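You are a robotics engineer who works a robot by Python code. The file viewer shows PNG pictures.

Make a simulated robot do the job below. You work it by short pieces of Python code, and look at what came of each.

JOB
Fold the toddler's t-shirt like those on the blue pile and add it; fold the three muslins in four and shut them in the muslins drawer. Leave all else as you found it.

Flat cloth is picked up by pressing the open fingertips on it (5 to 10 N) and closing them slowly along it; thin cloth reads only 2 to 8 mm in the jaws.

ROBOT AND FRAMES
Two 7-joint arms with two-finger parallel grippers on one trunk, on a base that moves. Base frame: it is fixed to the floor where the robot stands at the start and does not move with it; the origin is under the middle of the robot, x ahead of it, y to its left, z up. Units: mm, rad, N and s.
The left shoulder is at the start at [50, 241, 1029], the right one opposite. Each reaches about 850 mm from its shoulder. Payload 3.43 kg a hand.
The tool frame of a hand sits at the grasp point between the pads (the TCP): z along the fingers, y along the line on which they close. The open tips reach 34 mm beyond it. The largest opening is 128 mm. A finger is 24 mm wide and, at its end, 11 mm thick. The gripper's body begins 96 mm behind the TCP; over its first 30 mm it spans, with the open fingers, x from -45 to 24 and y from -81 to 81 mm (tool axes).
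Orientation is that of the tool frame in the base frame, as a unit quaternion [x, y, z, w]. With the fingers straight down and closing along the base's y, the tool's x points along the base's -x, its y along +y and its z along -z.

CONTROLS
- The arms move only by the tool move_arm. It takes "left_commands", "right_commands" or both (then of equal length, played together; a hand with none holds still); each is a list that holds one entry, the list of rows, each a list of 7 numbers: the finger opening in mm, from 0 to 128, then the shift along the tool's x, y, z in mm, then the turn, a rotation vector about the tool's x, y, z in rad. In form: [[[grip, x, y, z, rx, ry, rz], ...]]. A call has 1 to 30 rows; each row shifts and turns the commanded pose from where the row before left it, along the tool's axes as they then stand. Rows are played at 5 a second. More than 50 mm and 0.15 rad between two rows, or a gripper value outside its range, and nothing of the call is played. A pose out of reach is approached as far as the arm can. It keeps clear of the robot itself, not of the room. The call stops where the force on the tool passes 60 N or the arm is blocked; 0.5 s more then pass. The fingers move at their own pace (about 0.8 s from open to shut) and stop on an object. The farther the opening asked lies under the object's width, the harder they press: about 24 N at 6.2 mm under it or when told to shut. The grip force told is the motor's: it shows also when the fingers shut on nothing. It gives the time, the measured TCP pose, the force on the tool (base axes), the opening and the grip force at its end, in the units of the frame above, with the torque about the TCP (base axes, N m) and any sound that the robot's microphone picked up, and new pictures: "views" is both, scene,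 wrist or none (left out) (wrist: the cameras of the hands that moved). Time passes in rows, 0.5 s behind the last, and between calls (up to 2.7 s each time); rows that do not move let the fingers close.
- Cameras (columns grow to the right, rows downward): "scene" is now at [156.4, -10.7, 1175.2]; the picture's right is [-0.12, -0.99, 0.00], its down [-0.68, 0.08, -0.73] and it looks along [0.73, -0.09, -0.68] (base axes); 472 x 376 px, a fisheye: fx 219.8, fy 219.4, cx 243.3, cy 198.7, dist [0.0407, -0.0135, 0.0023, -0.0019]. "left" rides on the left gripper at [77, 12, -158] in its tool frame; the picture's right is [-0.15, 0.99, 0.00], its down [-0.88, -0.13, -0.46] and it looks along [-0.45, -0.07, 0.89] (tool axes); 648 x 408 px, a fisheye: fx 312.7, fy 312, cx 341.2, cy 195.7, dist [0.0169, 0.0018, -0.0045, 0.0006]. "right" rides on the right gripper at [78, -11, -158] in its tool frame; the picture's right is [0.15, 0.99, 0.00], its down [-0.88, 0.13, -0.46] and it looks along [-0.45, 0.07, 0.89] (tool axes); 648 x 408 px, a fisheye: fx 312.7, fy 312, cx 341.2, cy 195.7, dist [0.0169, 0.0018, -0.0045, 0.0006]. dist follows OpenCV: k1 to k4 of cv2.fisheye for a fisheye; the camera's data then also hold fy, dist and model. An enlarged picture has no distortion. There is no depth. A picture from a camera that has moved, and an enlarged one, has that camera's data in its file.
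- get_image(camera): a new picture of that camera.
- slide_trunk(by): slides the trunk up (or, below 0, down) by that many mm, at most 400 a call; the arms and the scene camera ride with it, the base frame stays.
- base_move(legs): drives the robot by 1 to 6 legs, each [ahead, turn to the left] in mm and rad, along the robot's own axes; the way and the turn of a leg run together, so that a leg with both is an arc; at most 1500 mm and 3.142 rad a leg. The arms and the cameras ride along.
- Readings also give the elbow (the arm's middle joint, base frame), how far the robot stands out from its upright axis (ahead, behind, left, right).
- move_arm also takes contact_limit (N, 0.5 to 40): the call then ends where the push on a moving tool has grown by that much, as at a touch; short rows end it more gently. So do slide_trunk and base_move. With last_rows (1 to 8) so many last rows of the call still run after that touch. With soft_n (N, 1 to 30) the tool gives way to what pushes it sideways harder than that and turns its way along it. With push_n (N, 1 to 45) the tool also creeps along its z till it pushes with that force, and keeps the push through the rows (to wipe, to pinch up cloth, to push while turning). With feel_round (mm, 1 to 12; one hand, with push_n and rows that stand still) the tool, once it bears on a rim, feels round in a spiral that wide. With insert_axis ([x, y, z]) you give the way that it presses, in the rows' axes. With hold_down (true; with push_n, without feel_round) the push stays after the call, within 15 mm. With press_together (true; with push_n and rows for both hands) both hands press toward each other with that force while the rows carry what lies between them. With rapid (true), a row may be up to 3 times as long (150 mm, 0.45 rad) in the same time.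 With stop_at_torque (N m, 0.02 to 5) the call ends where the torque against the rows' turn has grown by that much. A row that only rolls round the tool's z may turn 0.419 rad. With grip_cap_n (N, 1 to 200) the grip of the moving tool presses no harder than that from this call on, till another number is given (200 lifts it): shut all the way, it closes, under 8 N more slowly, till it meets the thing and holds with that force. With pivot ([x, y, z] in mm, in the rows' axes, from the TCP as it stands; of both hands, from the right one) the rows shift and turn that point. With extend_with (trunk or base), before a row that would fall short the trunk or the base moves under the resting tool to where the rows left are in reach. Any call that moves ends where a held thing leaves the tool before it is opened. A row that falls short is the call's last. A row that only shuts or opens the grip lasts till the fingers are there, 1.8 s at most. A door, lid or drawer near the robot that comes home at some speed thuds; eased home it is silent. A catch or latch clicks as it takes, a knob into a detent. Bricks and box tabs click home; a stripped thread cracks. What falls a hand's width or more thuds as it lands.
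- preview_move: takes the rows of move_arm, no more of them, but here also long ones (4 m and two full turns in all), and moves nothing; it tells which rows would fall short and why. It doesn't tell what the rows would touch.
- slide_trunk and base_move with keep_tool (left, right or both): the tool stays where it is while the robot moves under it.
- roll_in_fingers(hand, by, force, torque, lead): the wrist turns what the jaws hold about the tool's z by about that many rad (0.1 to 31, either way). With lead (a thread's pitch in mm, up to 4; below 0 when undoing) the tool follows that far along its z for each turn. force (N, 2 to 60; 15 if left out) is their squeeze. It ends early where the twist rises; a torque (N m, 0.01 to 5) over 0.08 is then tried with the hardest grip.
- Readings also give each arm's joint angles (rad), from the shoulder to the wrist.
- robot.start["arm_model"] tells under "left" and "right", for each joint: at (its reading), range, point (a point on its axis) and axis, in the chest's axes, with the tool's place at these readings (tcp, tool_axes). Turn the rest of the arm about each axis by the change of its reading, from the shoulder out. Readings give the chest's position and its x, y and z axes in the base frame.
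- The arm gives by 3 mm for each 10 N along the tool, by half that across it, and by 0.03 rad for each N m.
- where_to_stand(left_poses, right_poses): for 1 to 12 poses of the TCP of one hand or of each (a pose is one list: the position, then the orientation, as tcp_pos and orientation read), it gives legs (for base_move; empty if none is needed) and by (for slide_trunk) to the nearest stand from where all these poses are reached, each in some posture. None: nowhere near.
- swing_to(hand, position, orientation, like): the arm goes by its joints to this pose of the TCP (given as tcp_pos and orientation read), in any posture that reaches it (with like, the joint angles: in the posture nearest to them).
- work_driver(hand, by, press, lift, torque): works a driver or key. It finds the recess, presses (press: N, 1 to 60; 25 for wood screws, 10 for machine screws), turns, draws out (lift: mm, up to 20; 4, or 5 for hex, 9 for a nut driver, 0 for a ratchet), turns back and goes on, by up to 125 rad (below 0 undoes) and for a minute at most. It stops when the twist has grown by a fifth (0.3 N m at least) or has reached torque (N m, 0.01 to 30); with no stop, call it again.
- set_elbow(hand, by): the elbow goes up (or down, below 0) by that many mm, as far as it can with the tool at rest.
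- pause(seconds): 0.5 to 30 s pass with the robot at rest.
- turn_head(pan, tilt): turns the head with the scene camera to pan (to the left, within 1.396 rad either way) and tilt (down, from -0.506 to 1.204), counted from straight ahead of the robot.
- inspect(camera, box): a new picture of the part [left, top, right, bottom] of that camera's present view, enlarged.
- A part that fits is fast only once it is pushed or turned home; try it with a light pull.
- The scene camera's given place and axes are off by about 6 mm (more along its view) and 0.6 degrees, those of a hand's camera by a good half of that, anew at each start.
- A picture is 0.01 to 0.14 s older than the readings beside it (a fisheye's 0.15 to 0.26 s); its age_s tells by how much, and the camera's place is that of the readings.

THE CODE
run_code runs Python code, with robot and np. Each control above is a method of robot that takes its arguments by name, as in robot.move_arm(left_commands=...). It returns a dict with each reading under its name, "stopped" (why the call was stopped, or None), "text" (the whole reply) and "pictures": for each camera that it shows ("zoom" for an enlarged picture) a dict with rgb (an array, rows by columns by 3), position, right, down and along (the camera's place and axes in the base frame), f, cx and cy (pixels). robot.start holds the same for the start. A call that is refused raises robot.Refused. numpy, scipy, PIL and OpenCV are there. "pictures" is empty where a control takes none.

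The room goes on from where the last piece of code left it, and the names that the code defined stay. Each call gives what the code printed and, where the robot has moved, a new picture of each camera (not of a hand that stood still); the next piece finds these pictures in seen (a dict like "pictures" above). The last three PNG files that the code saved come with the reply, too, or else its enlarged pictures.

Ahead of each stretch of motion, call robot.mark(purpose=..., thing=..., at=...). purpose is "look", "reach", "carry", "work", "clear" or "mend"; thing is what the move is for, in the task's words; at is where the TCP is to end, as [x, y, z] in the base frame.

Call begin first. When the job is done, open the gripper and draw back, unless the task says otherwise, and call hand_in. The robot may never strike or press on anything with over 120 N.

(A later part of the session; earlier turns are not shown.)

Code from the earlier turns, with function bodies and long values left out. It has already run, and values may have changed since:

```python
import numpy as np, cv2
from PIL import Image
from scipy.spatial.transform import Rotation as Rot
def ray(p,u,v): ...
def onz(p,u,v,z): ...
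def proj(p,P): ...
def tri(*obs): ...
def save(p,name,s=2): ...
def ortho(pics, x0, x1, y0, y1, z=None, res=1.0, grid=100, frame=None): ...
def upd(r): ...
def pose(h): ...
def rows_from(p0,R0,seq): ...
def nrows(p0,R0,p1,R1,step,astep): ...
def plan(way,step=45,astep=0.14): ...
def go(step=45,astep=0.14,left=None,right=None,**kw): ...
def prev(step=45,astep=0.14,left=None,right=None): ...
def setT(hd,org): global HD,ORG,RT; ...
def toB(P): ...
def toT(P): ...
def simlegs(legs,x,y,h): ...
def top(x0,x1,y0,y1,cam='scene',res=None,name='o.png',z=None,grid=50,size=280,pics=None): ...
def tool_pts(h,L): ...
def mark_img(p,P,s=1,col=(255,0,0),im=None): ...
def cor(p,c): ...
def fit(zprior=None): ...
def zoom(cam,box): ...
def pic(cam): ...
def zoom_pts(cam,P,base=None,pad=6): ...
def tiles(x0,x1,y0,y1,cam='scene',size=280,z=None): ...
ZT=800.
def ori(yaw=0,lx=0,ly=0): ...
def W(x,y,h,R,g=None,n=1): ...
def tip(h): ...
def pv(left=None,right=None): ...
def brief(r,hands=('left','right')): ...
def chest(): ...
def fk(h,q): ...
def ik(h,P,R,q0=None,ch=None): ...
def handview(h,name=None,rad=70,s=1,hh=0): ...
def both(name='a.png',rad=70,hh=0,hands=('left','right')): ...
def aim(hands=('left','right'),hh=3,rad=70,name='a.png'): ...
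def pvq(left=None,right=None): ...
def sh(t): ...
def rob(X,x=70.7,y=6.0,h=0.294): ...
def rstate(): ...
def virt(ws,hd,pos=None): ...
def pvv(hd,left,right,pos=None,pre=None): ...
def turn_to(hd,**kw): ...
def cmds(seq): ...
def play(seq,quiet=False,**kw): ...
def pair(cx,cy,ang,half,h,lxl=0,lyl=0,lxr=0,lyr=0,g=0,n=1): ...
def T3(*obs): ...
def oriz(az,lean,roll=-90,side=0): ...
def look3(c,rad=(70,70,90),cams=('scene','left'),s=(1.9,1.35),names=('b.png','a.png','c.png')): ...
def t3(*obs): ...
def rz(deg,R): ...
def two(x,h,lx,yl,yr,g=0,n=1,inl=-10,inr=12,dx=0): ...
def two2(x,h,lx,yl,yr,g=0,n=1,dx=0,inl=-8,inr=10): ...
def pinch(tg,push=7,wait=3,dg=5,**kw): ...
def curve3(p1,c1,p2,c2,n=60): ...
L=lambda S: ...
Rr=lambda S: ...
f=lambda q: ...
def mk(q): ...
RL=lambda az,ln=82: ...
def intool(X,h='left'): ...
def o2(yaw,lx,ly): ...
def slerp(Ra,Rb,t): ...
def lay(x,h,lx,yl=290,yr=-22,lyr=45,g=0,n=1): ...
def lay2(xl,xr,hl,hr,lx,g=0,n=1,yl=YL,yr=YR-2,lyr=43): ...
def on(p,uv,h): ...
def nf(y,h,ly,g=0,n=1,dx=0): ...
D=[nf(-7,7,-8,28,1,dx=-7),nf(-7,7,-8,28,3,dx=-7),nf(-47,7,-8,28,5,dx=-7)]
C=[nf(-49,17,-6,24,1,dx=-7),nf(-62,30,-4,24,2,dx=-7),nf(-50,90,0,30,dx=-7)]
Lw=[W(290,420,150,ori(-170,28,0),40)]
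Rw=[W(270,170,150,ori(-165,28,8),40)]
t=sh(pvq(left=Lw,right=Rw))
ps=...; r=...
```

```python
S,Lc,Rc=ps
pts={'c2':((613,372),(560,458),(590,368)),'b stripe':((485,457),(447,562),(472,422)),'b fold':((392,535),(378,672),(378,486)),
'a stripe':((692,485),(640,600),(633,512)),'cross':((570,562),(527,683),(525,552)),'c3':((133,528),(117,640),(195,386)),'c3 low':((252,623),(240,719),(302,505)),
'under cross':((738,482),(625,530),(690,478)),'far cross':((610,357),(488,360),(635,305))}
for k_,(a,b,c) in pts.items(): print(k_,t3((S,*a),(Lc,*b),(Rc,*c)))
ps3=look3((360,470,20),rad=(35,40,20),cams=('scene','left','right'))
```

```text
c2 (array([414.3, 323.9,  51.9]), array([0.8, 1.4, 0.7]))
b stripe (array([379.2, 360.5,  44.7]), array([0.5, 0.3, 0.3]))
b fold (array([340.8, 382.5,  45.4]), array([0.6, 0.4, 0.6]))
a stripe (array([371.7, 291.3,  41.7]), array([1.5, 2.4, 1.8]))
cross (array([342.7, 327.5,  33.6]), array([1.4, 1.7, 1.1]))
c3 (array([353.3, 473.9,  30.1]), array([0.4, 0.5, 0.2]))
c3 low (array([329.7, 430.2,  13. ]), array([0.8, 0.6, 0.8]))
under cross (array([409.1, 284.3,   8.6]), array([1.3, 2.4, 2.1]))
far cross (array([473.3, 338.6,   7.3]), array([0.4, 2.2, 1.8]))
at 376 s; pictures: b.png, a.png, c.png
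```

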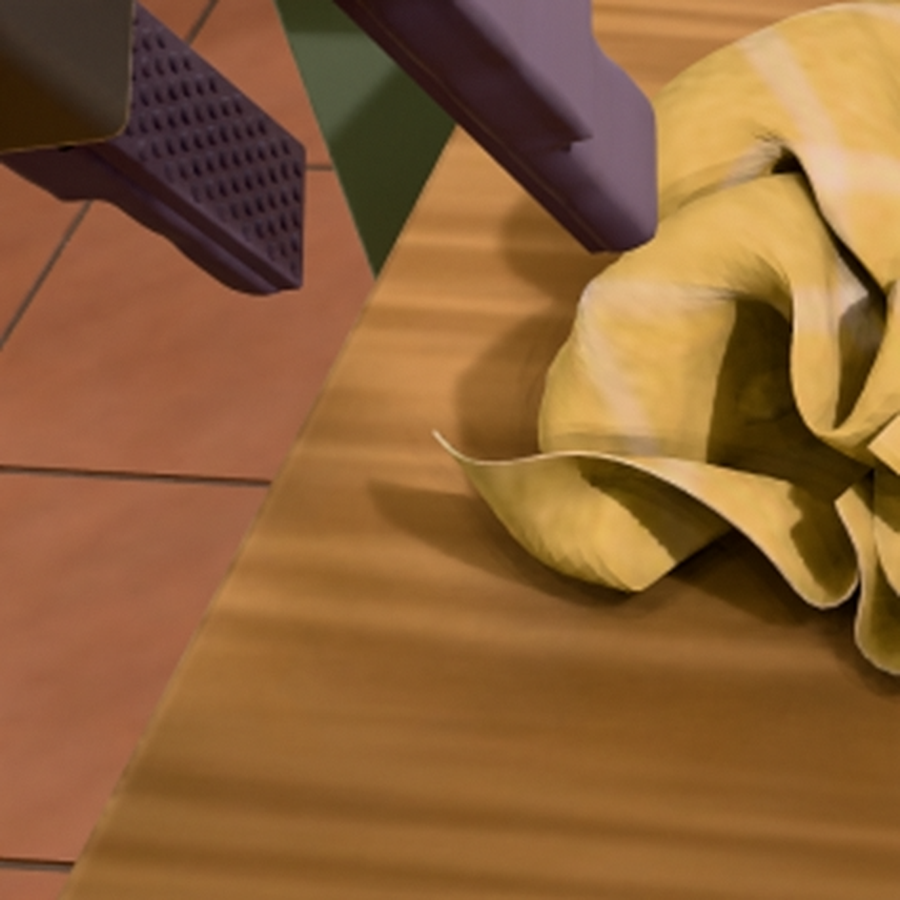

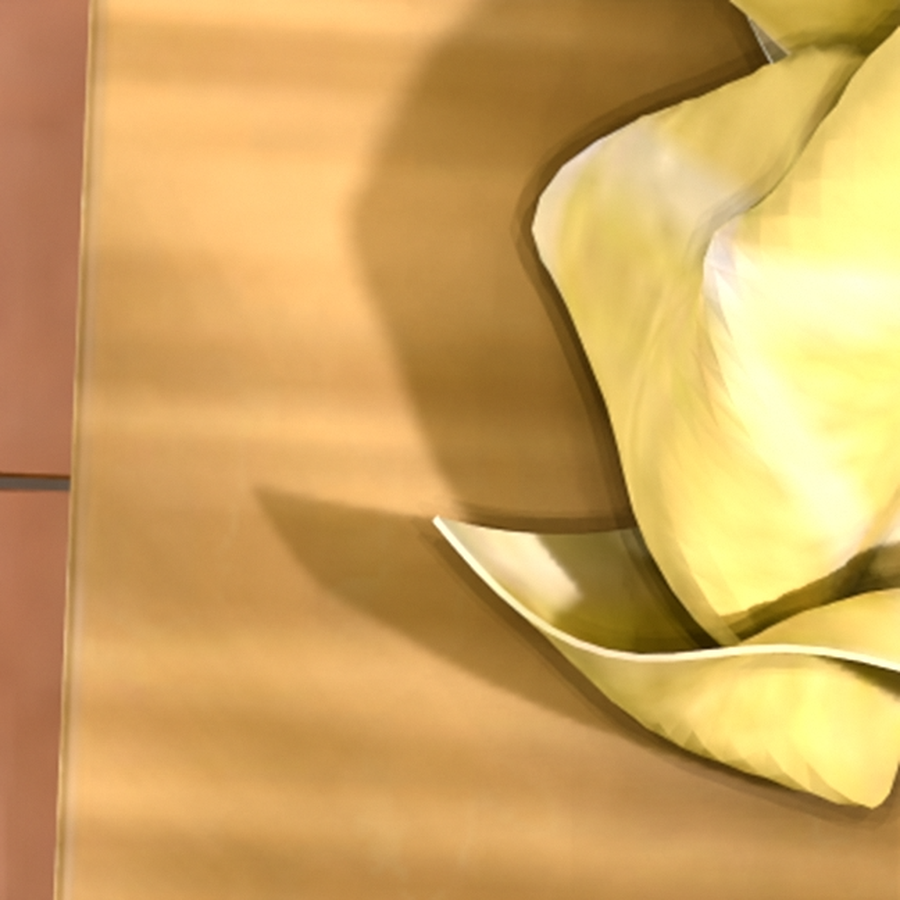

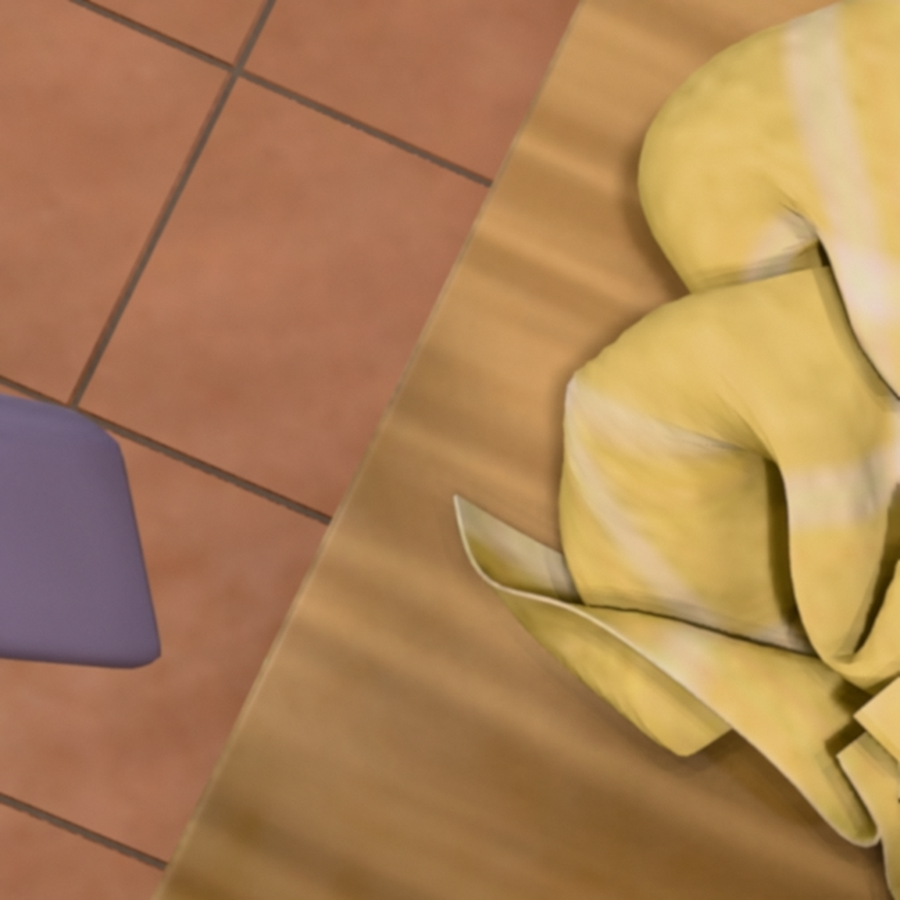

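```python
S,Lc,Rc=ps3
print('edge b'); Eb=curve3(Lc,[(435,517),(500,593),(560,637),(620,657),(700,655),(790,650)],S,[(432,430),(450,447),(468,461),(520,459),(580,452),(640,465),(700,497)])
print('striped'); Es=curve3(Lc,[(490,527),(560,533),(635,527)],Rc,[(455,495),(510,528),(562,553),(600,570)])
print('lump',t3((Lc,533,230),(Rc,568,382),(S,583,293)))
for uv in ((570,320),(620,470),(640,540),(720,640)): print(uv,[on(Lc,uv,h).tolist() for h in (10,25)])
for az in (100,110,120,130):
    Rg=oriz(az,62,roll=-270)
    ws=[W(409,300,85,Rg,30),W(404,333,48,Rg,30)]
    print(az,sh(pvq(right=ws))[:170])
    for hd,pos in ((25,None),(25,(-205,200))):
        print('   ',hd,pos,sh(pvq(right=virt(ws,hd,pos)))[:150])
```

```text
edge b
(435, 517) (array([352.9, 474.2,  31.6]), array([0., 0.]))
(500, 593) (array([344.4, 466.8,  36.9]), array([0., 0.]))
(560, 637) (array([340.1, 460.9,  37.4]), array([0., 0.]))
(620, 657) (array([337.7, 454.6,  40.6]), array([0., 0.]))
(700, 655) (array([337.9, 446.9,  41.6]), array([0., 0.]))
(790, 650) (array([338.3, 438.3,  43.1]), array([0., 0.]))
striped
(490, 527) (array([354.8, 470.3,  21.6]), array([0.1, 0.1]))
(560, 533) (array([350.7, 461.3,  35.7]), array([0., 0.]))
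(635, 527) (array([355.7, 456. ,  18.4]), array([0.2, 0.2]))
lump (array([381.1, 458.2,  38.6]), array([6.5, 2.5, 7.2]))
(570, 320) [[379.7, 464.3, 10.0], [374.9, 462.3, 25.0]]
(620, 470) [[364.0, 458.6, 10.0], [359.9, 456.9, 25.0]]
(640, 540) [[356.7, 456.3, 10.0], [352.9, 454.7, 25.0]]
(720, 640) [[346.5, 447.6, 10.0], [343.1, 446.4, 25.0]]
100 right hand would fall short: row 1, 2 (row 1: the arm is stretched; short by 13.0 mm and 0.07 rad; no clear posture reaches the last pose from here; it does with the base
    25 None every row is in reach
    25 (-205, 200) every row is in reach
110 right hand would fall short: row 1, 2 (row 1: the arm is stretched; short by 34.0 mm and 0.192 rad; no clear posture reaches the last pose from here; it does with the bas
    25 None right hand would fall short: row 1, 2 (row 1: the arm is stretched; short by 4.0 mm and 0.017 rad; the last pose is in reach with the trunk moved by -
    25 (-205, 200) every row is in reach
120 right hand would fall short: row 1, 2 (row 1: the arm is stretched; short by 52.0 mm and 0.297 rad; no clear posture reaches the last pose from here; it does with the bas
    25 None right hand would fall short: row 1, 2 (row 1: the arm is stretched; short by 23.0 mm and 0.14 rad; no clear posture reaches the last pose from here; i
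    25 (-205, 200) right hand would fall short: row 2 (row 2: the arm is stretched; short by 45.0 mm and 0.0 rad; the last pose is in reach with the trunk moved by -50.0
130 right hand would fall short: row 1, 2 (row 1: the arm is stretched; short by 67.0 mm and 0.401 rad; no clear posture reaches the last pose from here; it does with the bas
    25 None right hand would fall short: row 1, 2 (row 1: the arm is stretched; short by 40.0 mm and 0.244 rad; no clear posture reaches the last pose from here; 
    25 (-205, 200) right hand would fall short: row 1, 2 (row 1: the arm is stretched; short by 16.0 mm and 0.122 rad; no clear posture reaches the last pose from here;
at 376 s; pictures: scene
```

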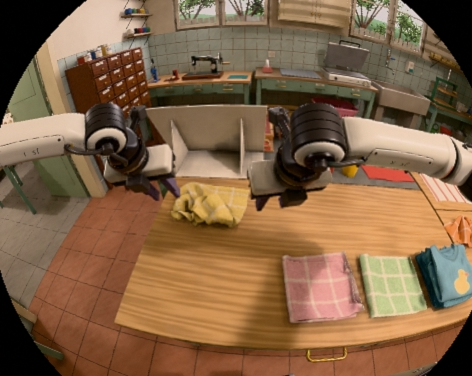

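```python
def fromaxes(f,n):
    f=np.array(f,float); f/=np.linalg.norm(f); n=np.array(n,float); n-=f*(n@f); n/=np.linalg.norm(n)
    return RT*Rot.from_matrix(np.stack([np.cross(n,f),n,f],1)),f,n
RgL,fL,nL=fromaxes((0.15,-0.5,-0.85),(0.8,-0.44,0.4))
cL=np.array([352.4,463.6,20.]); 
RgR=oriz(105,55,roll=-270); u=np.array([-.259,.966,0]); v=np.array([.966,.259,0]); T=np.array([414.3,323.9,52]); cR=T-6*v+16*u; cR[2]=46
GL=[W(*(cL-5*nL-75*fL),RgL,26),W(*(cL-5*nL-32*fL),RgL,24)]; GR_=[W(*(cR-75*u+[-20,0,55]),oriz(98,45,roll=-270),34),W(*(cR-42*u),RgR,34)]
G2L=[W(*(cL-5*nL),RgL,24)]; G2R=[W(*cR,RgR,34)]
def lay(x,h,lx,yl=497,yr=180,lyr=50,g=0,n=1,lyl=-10): return W(x,yl,h,o2(-90,lx,lyl),g,n),W(x,yr,h,o2(-90,lx,lyr),g,n)
SL=[W(340,468,130,o2(-115,14,-25),0),W(310,480,270,o2(-100,28,-15),0),lay(275,410,40)[0]]
SR=[W(385,310,160,oriz(90,55,roll=-245),0),W(330,250,290,o2(-115,25,52),0),lay(275,410,30)[1]]
P1=[lay(268,345,40),lay(212,320,34),lay(158,295,26),lay(98,257,15),lay(40,200,0),lay(8,155,-12)]
P2=[lay(75,145,-20),lay(152,104,-25),lay(205,50,-28),lay(222,15,-30)]
x,y,hh=rstate()
for d,hd in ((45,18.5),(30,20),(45,15)):
    q=simlegs([[d,np.radians(hd-hh)]],x,y,np.radians(hh)); print(np.round(q[:2]))
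    pvv(hd,GL+G2L+SL+L(P1+P2),GR_+G2R+SR+Rr(P1+P2),q[:2])
```

```text
[-205.  192.]
18.5 right hand would fall short: row 9, 10, 11, 12, 13 (row 9: joint 4 at its end (1 is at the shoulder); short by 58.0 mm and 0.14 rad; another posture of the arm reaches the last pose
[-220.  188.]
20 left hand would fall short: row 16 (row 16: the arm is stretched; short by 21.0 mm and 0.017 rad; no clear posture reaches the last pose from here; it does with the base 100.0 mm ahead and 0.0 to the left; it d | right hand would fall short: row 9, 10, 11, 12, 13 (row 9: joint 4 at its end (1 is at the shoulder); short by 46.0 mm and 0.105 rad; another posture of the arm reaches the last pose
[-205.  191.]
15 right hand would fall short: row 9, 10, 11, 12, 13 (row 9: joint 4 at its end (1 is at the shoulder); short by 40.0 mm and 0.087 rad; another posture of the arm reaches the last pose
at 376 s; pictures: scene
```

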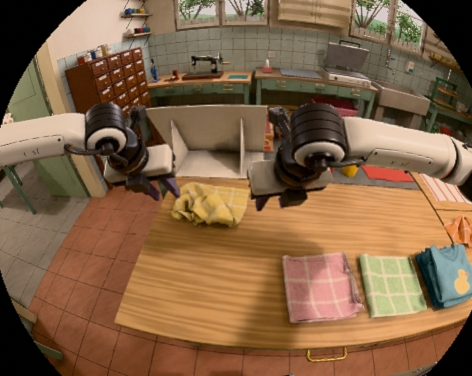

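```python
def lay(x,h,lx,lxr=None,yl=497,yr=180,lyr=50,g=0,n=1,lyl=-10): return W(x,yl,h,o2(-90,lx,lyl),g,n),W(x,yr,h,o2(-90,lx if lxr is None else lxr,lyr),g,n)
def paths(dx):
    P1=[lay(268+dx,345,40,25),lay(212+dx,320,34,10),lay(158+dx,295,26,-5),lay(98+dx,257,15,-20),lay(40+dx,200,0,-35),lay(8+dx,155,-12,-42)]
    P2=[lay(75+dx,145,-18,-40),lay(152+dx,104,-20,-35),lay(205+dx,50,-20,-32),lay(222+dx,15,-22,-30),lay(245+dx,30,-18,-28)]
    return P1,P2
for d,hd,dx in ((45,15,0),(45,15,20),(30,17,15),(20,19,15)):
    P1,P2=paths(dx)
    q=simlegs([[d,np.radians(hd-hh)]],x,y,np.radians(hh)); print(d,dx,np.round(q[:2]))
    pvv(hd,GL+G2L+SL+L(P1+P2),GR_+G2R+SR+Rr(P1+P2),q[:2])
```

```text
45 0 [-205.  191.]
15 every row is in reach
45 20 [-205.  191.]
15 every row is in reach
30 15 [-220.  188.]
17 every row is in reach
20 15 [-230.  186.]
19 left hand would fall short: row 17 (row 17: the arm is stretched; short by 28.0 mm and 0.07 rad; the last pose is in reach with the trunk moved by -100.0 mm
at 376 s; pictures: scene
```

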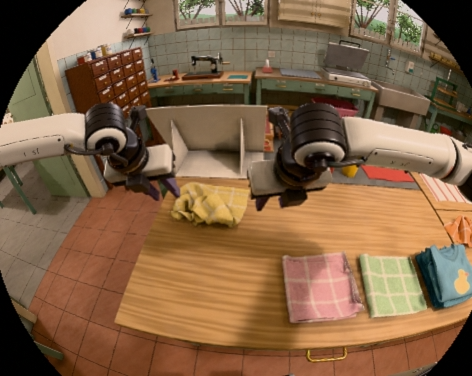

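```python
robot.mark(purpose='reach',thing='yellow muslin',at=list(map(float,G2R[0][0])))
r=upd(robot.base_move(legs=[[42,float(np.radians(16-hh))]])); print(r['stopped'],np.round(rstate(),1))
t=sh(pvq(left=GL+G2L,right=GR_+G2R)); print(t)
if 'every' in t and not r['stopped']:
    r=go(left=GL,right=GR_,step=30)
    ps=look3((355,460,28),rad=(30,30,25),cams=('scene','left'))
    ps2=look3((408,315,45),rad=(35,35,30),cams=('right',),names=('c.png',))
```

```text
None [-206.6  188.2   15.5]
every row is in reach
t=380.4 stopped=None
  left tip=[342.7 480.4  45.7] F=[-0.3 -0.3  0.9] w=24.3 gf=0.0 q=[ 1.55  0.51 -1.81  0.94 -0.89  1.16  0.96]
  right tip=[413.7 298.2  46.9] F=[ 0.3 -0.3  0.6] w=34.1 gf=0.1 q=[ 1.21  0.32 -1.13  0.56 -1.04  1.33  0.01]
at 380 s; pictures: scene, right, left, b.png, a.png, c.png
```

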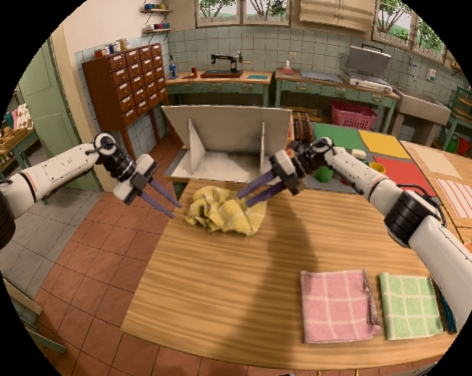

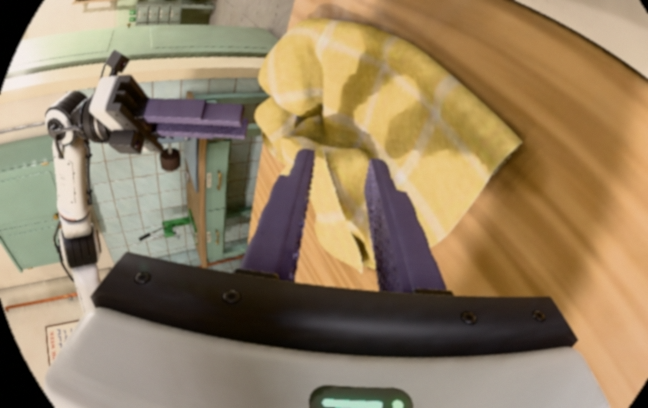

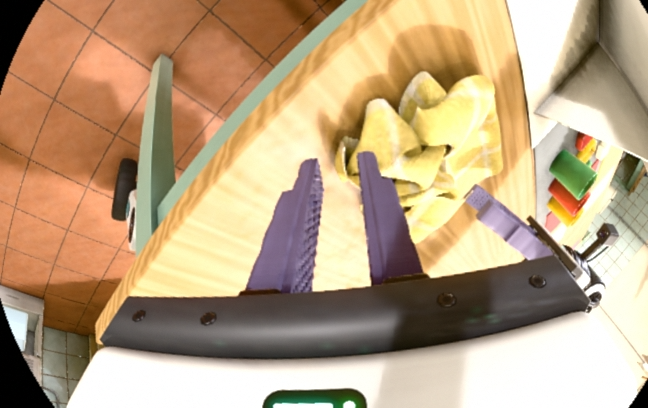

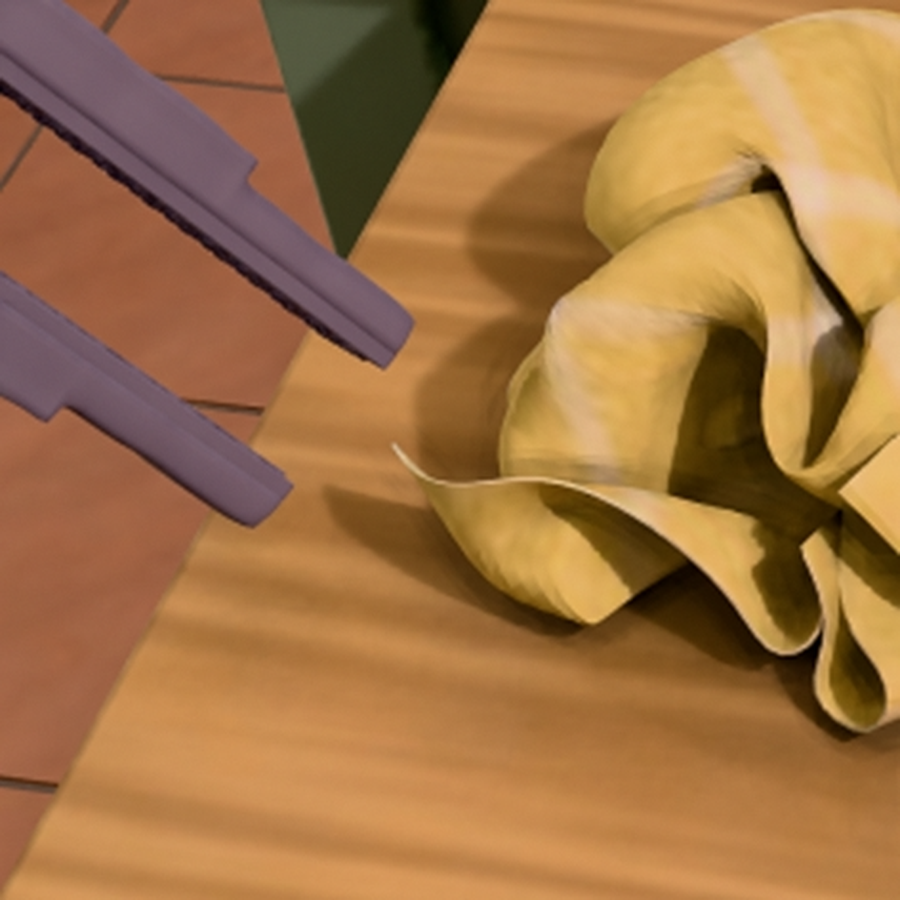

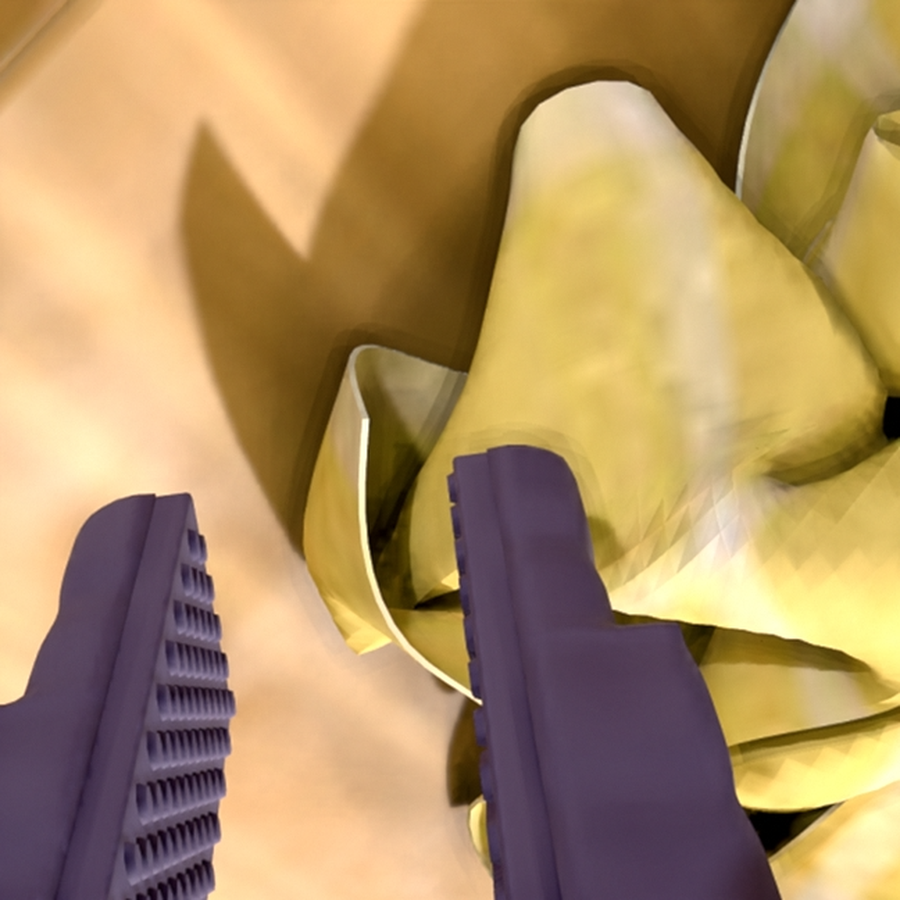

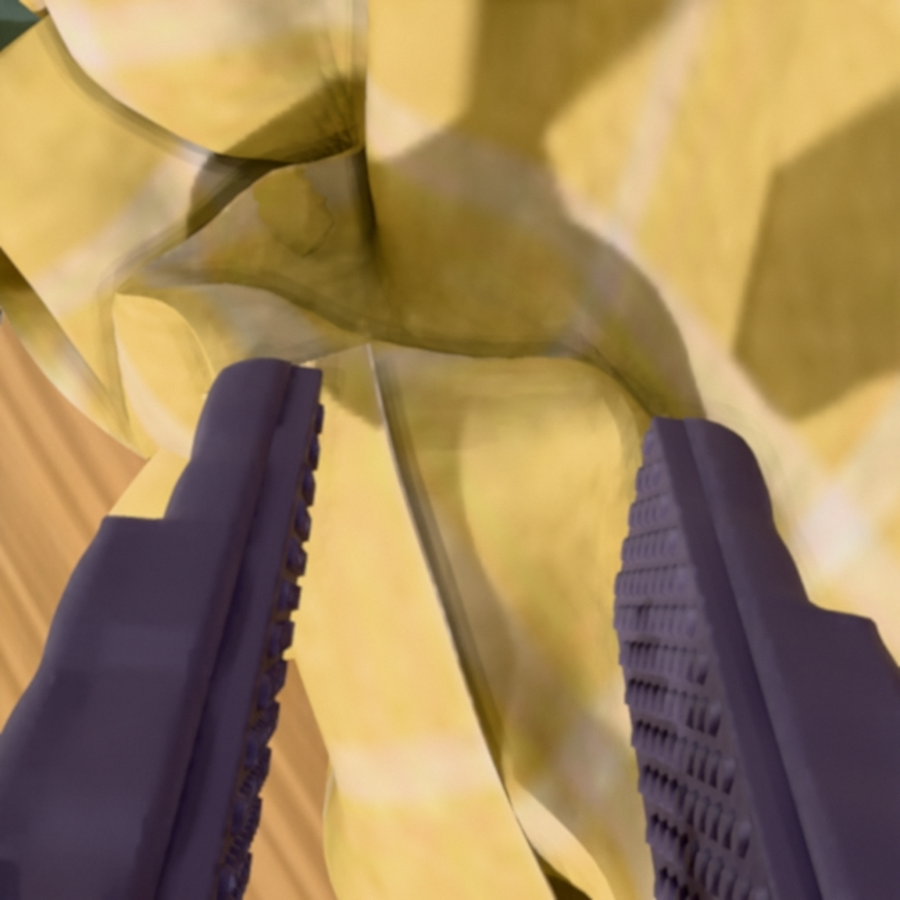

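```python
S,Lc=ps; Rc=ps2[0]
X=t3((S,393,444),(Lc,366,420)); print('c3',X,intool(X[0],'left'))
p,R=pose('right'); print('c2 pred',intool(T,'right'))
uu,vv=proj(Rc,toB([T[0],T[1],ZT+T[2]]))[:2] if np.ndim(proj(Rc,toB([T[0],T[1],ZT+T[2]])))==1 else proj(Rc,toB([T[0],T[1],ZT+T[2]]))[0]
print((uu+.5)*Rc['k']-.5,(vv+.5)*Rc['k']-.5)
print('target tools', intool(cL-5*nL,'left'), intool(cR,'right'))
print('under',[on(Rc,uv,h).tolist() for uv in ((570,360),(600,400)) for h in (15,25)])
```

```text
c3 (array([354.4, 475.9,  28.3]), array([0.6, 0.6])) [ 9.3  4.4 52.8]
c2 pred [  7.2 -18.3  51.2]
337.4644867652864 348.14404423389146
target tools [ 1.8 -0.2 65.7] [  1.2 -22.5  67.8]
under [[409.5, 323.6, 15.0], [417.2, 313.8, 25.0], [408.6, 316.0, 15.0], [416.4, 306.7, 25.0]]
at 380 s; pictures: none, as the robot has not moved
```

```python
p,R=pose('left'); pl1=p+R.apply([1.5,1,34]); pl2=pl1+R.apply([0,2.5,0])
cR[2]=44.5; wr=W(*cR,RgR)
r=go(left=[(pl1,R,22,3),(pl2,R,10,2),(pl2,R,0,2),(pl2,R,0,3)],right=[(wr[0],RgR,34,3),(wr[0],RgR,14,2),(wr[0],RgR,0,2),(wr[0],RgR,0,3)],step=16)
ps=look3((380,400,35),rad=(40,85,25),cams=('scene',),names=('b.png',)); both(rad=45,hh=30)
```

```text
t=383.4 stopped=None
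  left tip=[352.5 465.3  16.9] F=[ 0.3 -0.1 -0.2] w=1.7 gf=24.4 q=[ 1.49  0.44 -1.81  0.86 -0.89  1.13  0.94]
  right tip=[408.6 338.5  43.6] F=[0.3 0.7 0.2] w=1.5 gf=23.9 q=[ 1.21  0.25 -1.14  0.54 -1.06  1.28  0.04]
at 383 s; pictures: scene, right, left, b.png, a.png
```

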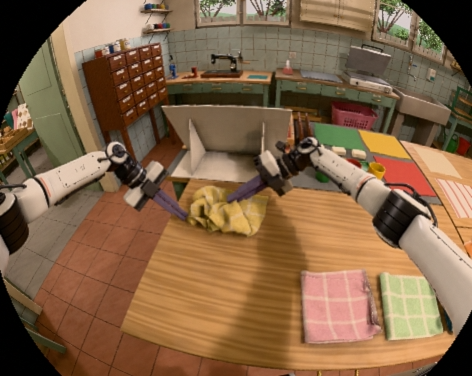

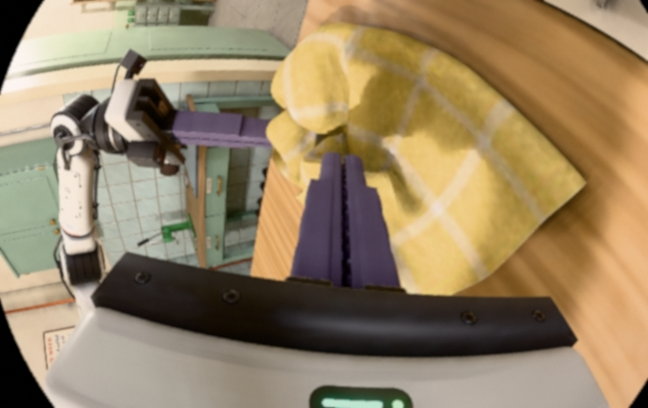

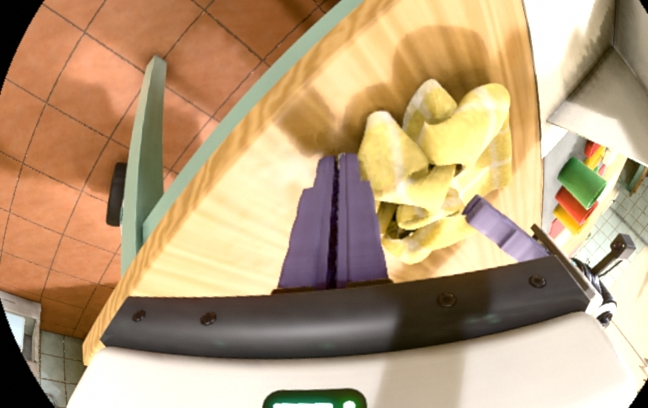

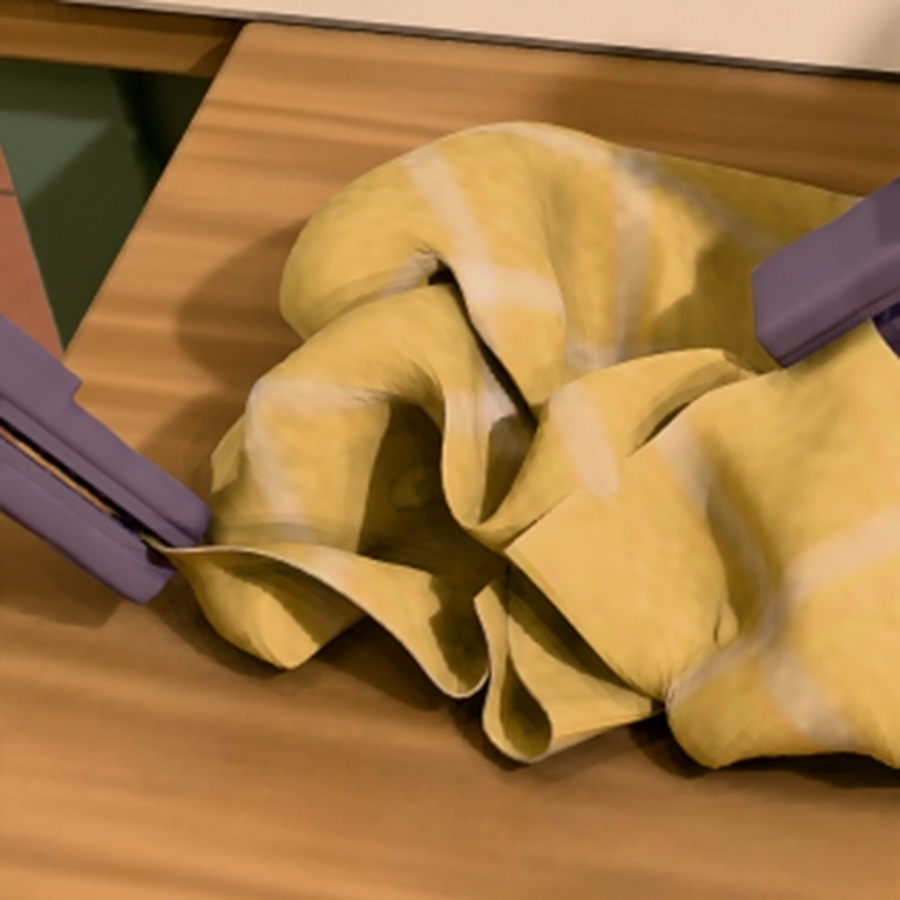

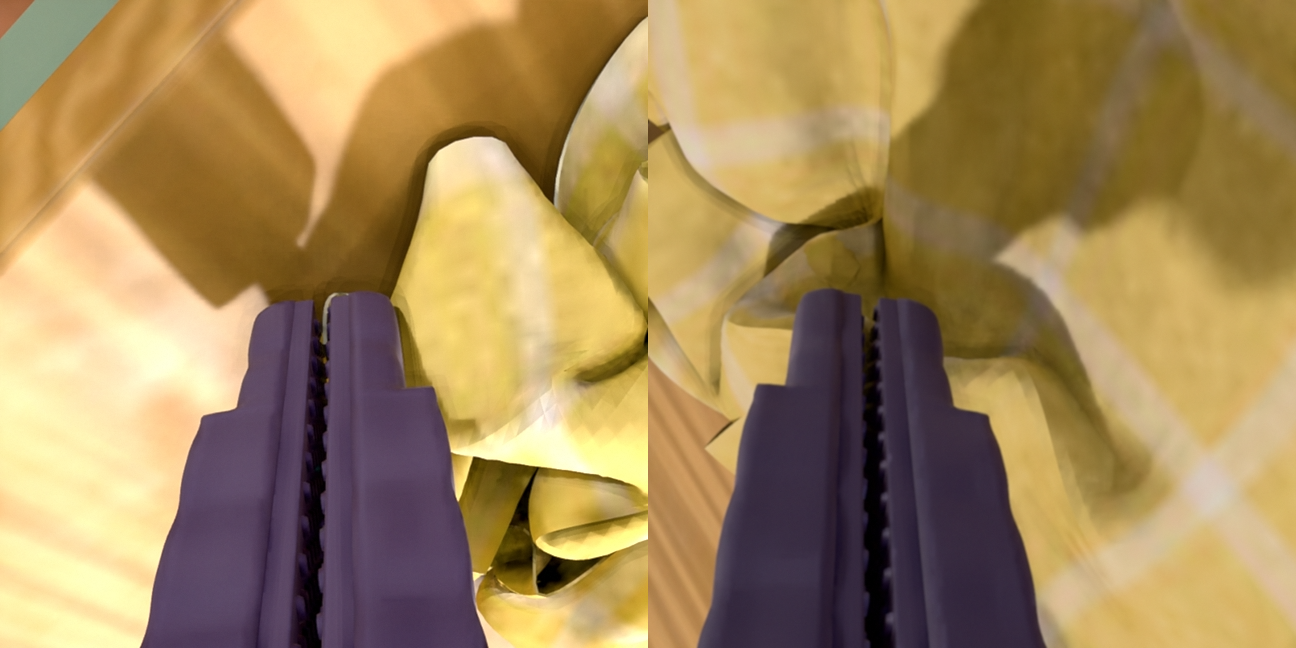

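```python
SL=[W(345,468,130,o2(-115,14,-25),0),W(320,480,270,o2(-100,28,-15),0),lay(285,410,40,yl=492)[0]]
SR=[W(385,315,160,oriz(90,55,roll=-245),0),W(335,260,290,o2(-115,22,52),0),lay(285,410,25,yr=195)[1]]
t=sh(pvq(left=SL,right=SR)); print(t)
robot.mark(purpose='work',thing='yellow muslin',at=list(map(float,SL[-1][0])))
if 'every' in t:
    r=go(left=SL,right=SR,step=30)
    ps=look3((285,335,240),rad=(60,200,190),cams=('scene','left','right'))
```

```text
every row is in reach
t=387.5 stopped=None
  left tip=[283.6 490.6 412.1] F=[ 0.1 -0.3 -0.6] w=1.7 gf=23.9 q=[ 2.46  0.8  -1.9   1.66 -1.16  1.16  2.1 ]
  right tip=[282.5 191.3 409.8] F=[-0.9  1.2 -0.3] w=1.5 gf=24.1 q=[ 1.65  1.04 -0.88  1.96 -1.27  1.29 -0.47]
at 388 s; pictures: scene, right, left, b.png, a.png, c.png
```

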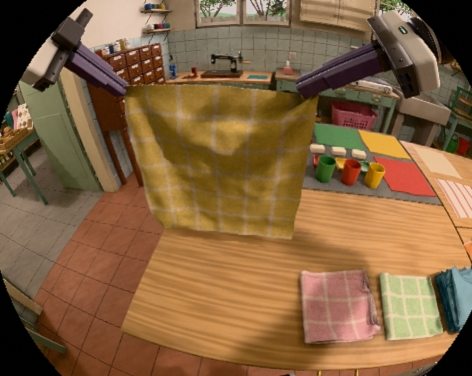

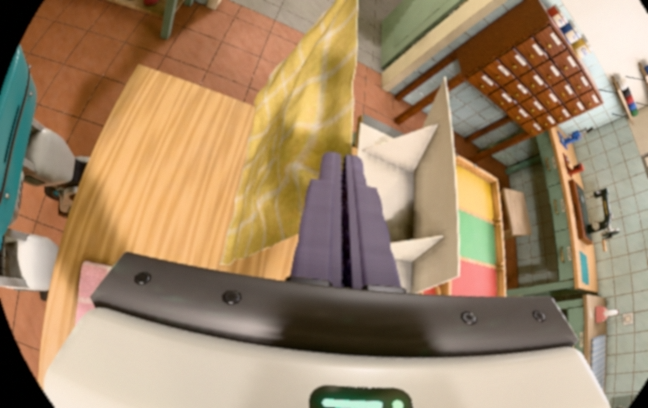

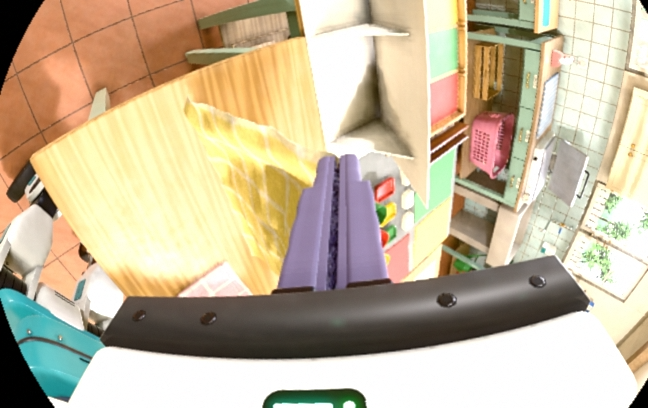

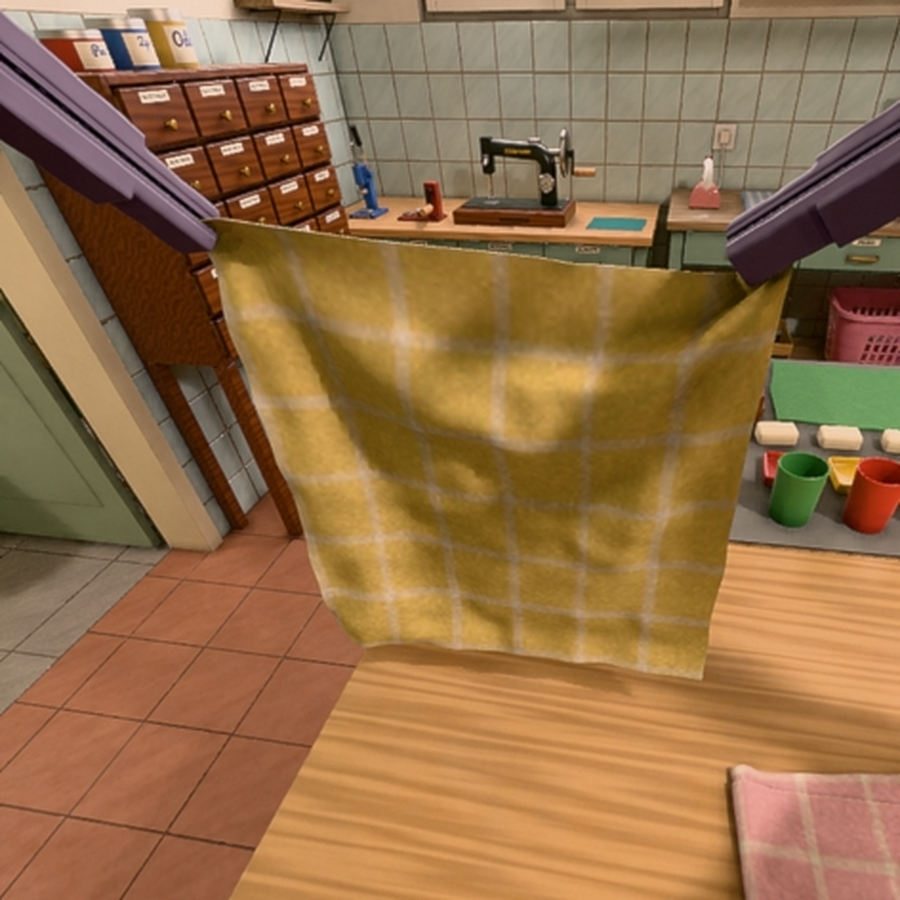

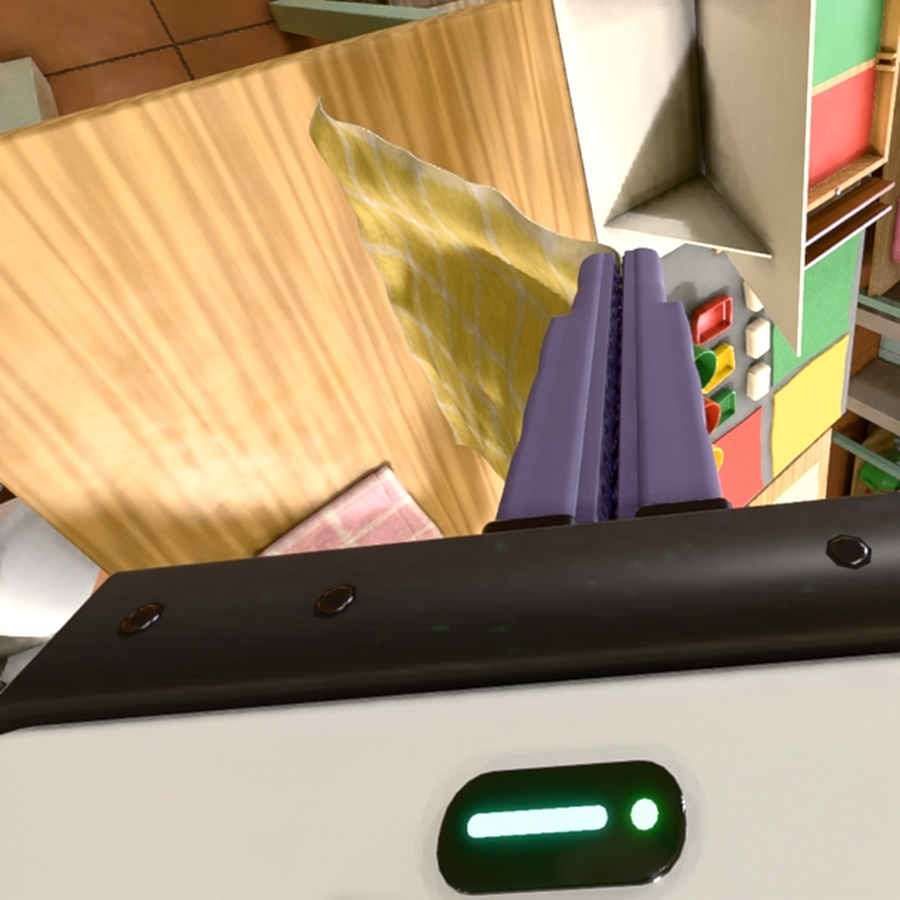

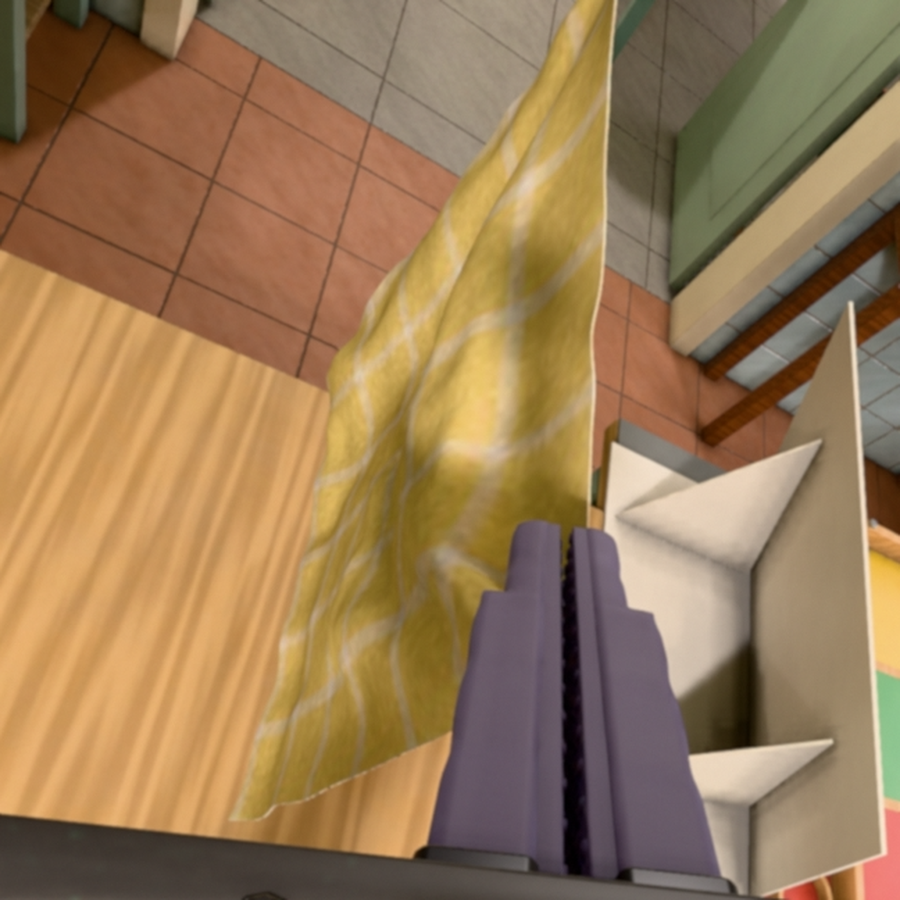

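```python
ps=look3((285,335,240),rad=(60,200,190),cams=('scene','left','right'))
ps2=look3((285,185,395),rad=(30,45,35),cams=('scene',),names=('d.png',))
im=Image.open('d.png'); im.save('a.png')
```

```text
at 390 s; pictures: c.png, d.png, a.png
```

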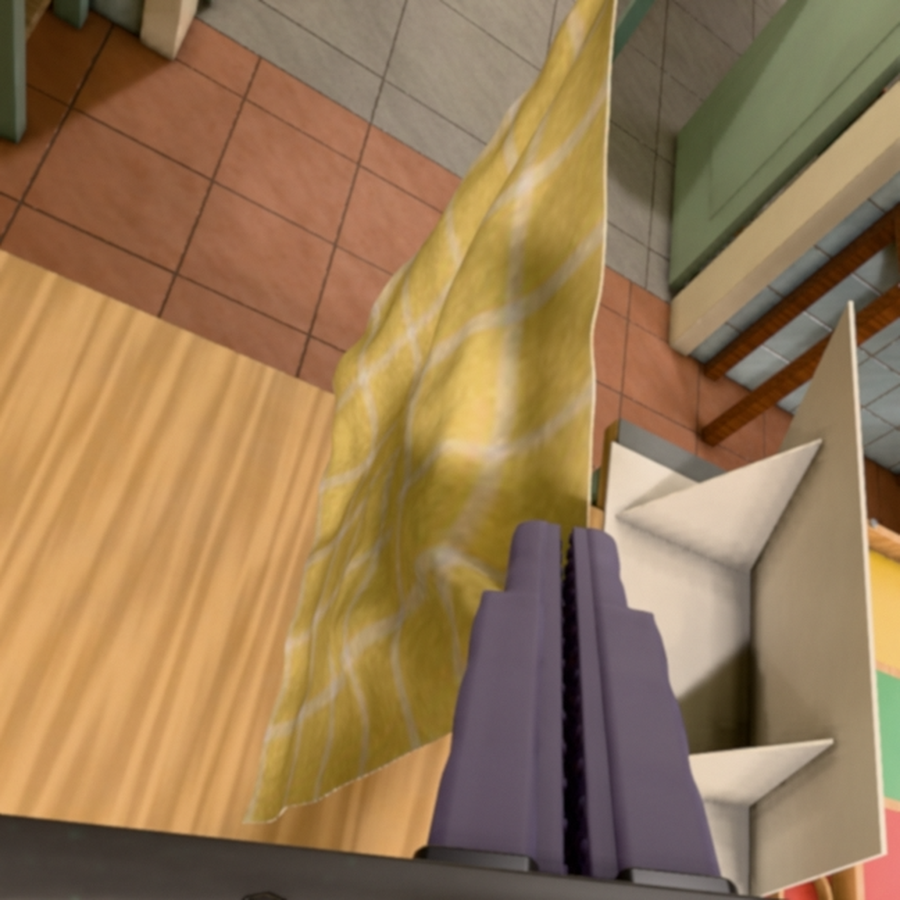

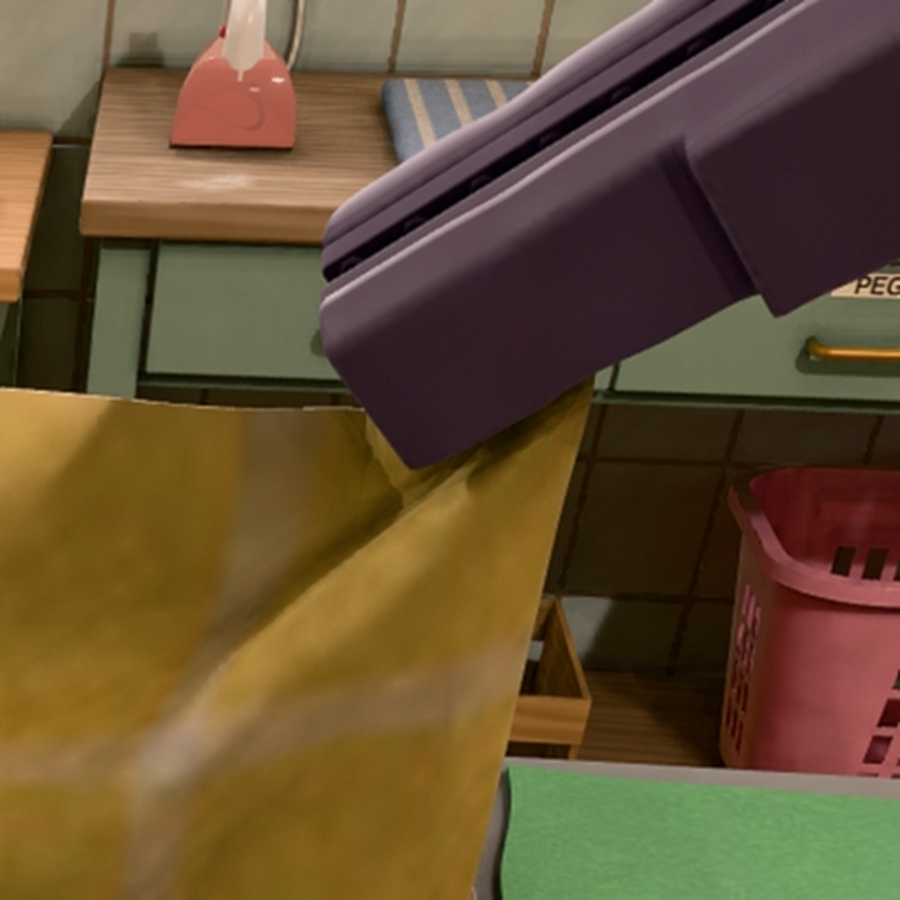

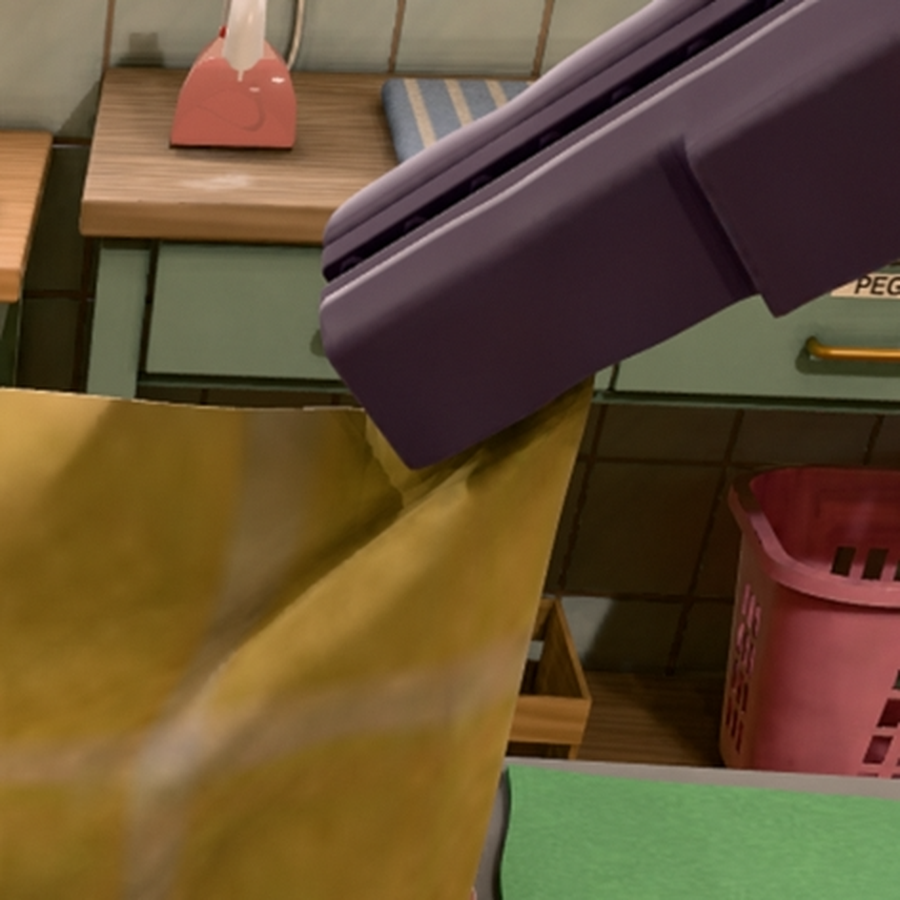

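```python
S,Lc,Rc=ps
save(S,'b.png',S['k']); save(Lc,'a.png',Lc['k'])
print(t3((S,705,672),(Rc,247,822)))
YL,YR=494,189
def lay(x,h,lx,lxr=None,yl=None,yr=None,lyr=56,g=0,n=1,lyl=-10,dh=8,dxr=0): return W(x,yl or YL,h,o2(-90,lx,lyl),g,n),W(x+dxr,yr or YR,h+dh,o2(-90,lx if lxr is None else lxr,lyr),g,n)
dx=15
P1=[lay(272+dx,360,40,25),lay(262+dx,342,39,22),lay(208+dx,320,34,10),lay(158+dx,295,26,-5),lay(98+dx,257,15,-20),lay(40+dx,200,0,-35),lay(8+dx,155,-12,-42)]
P2=[lay(75+dx,145,-18,-40),lay(152+dx,104,-20,-35),lay(205+dx,50,-20,-32),lay(222+dx,15,-22,-30),lay(245+dx,30,-18,-28)]
print(sh(pvq(left=L(P1+P2),right=Rr(P1+P2))))
```

```text
(array([278.5, 159.1,  74.8]), array([0.6, 0.6]))
every row is in reach
at 390 s; pictures: scene, b.png, a.png
```

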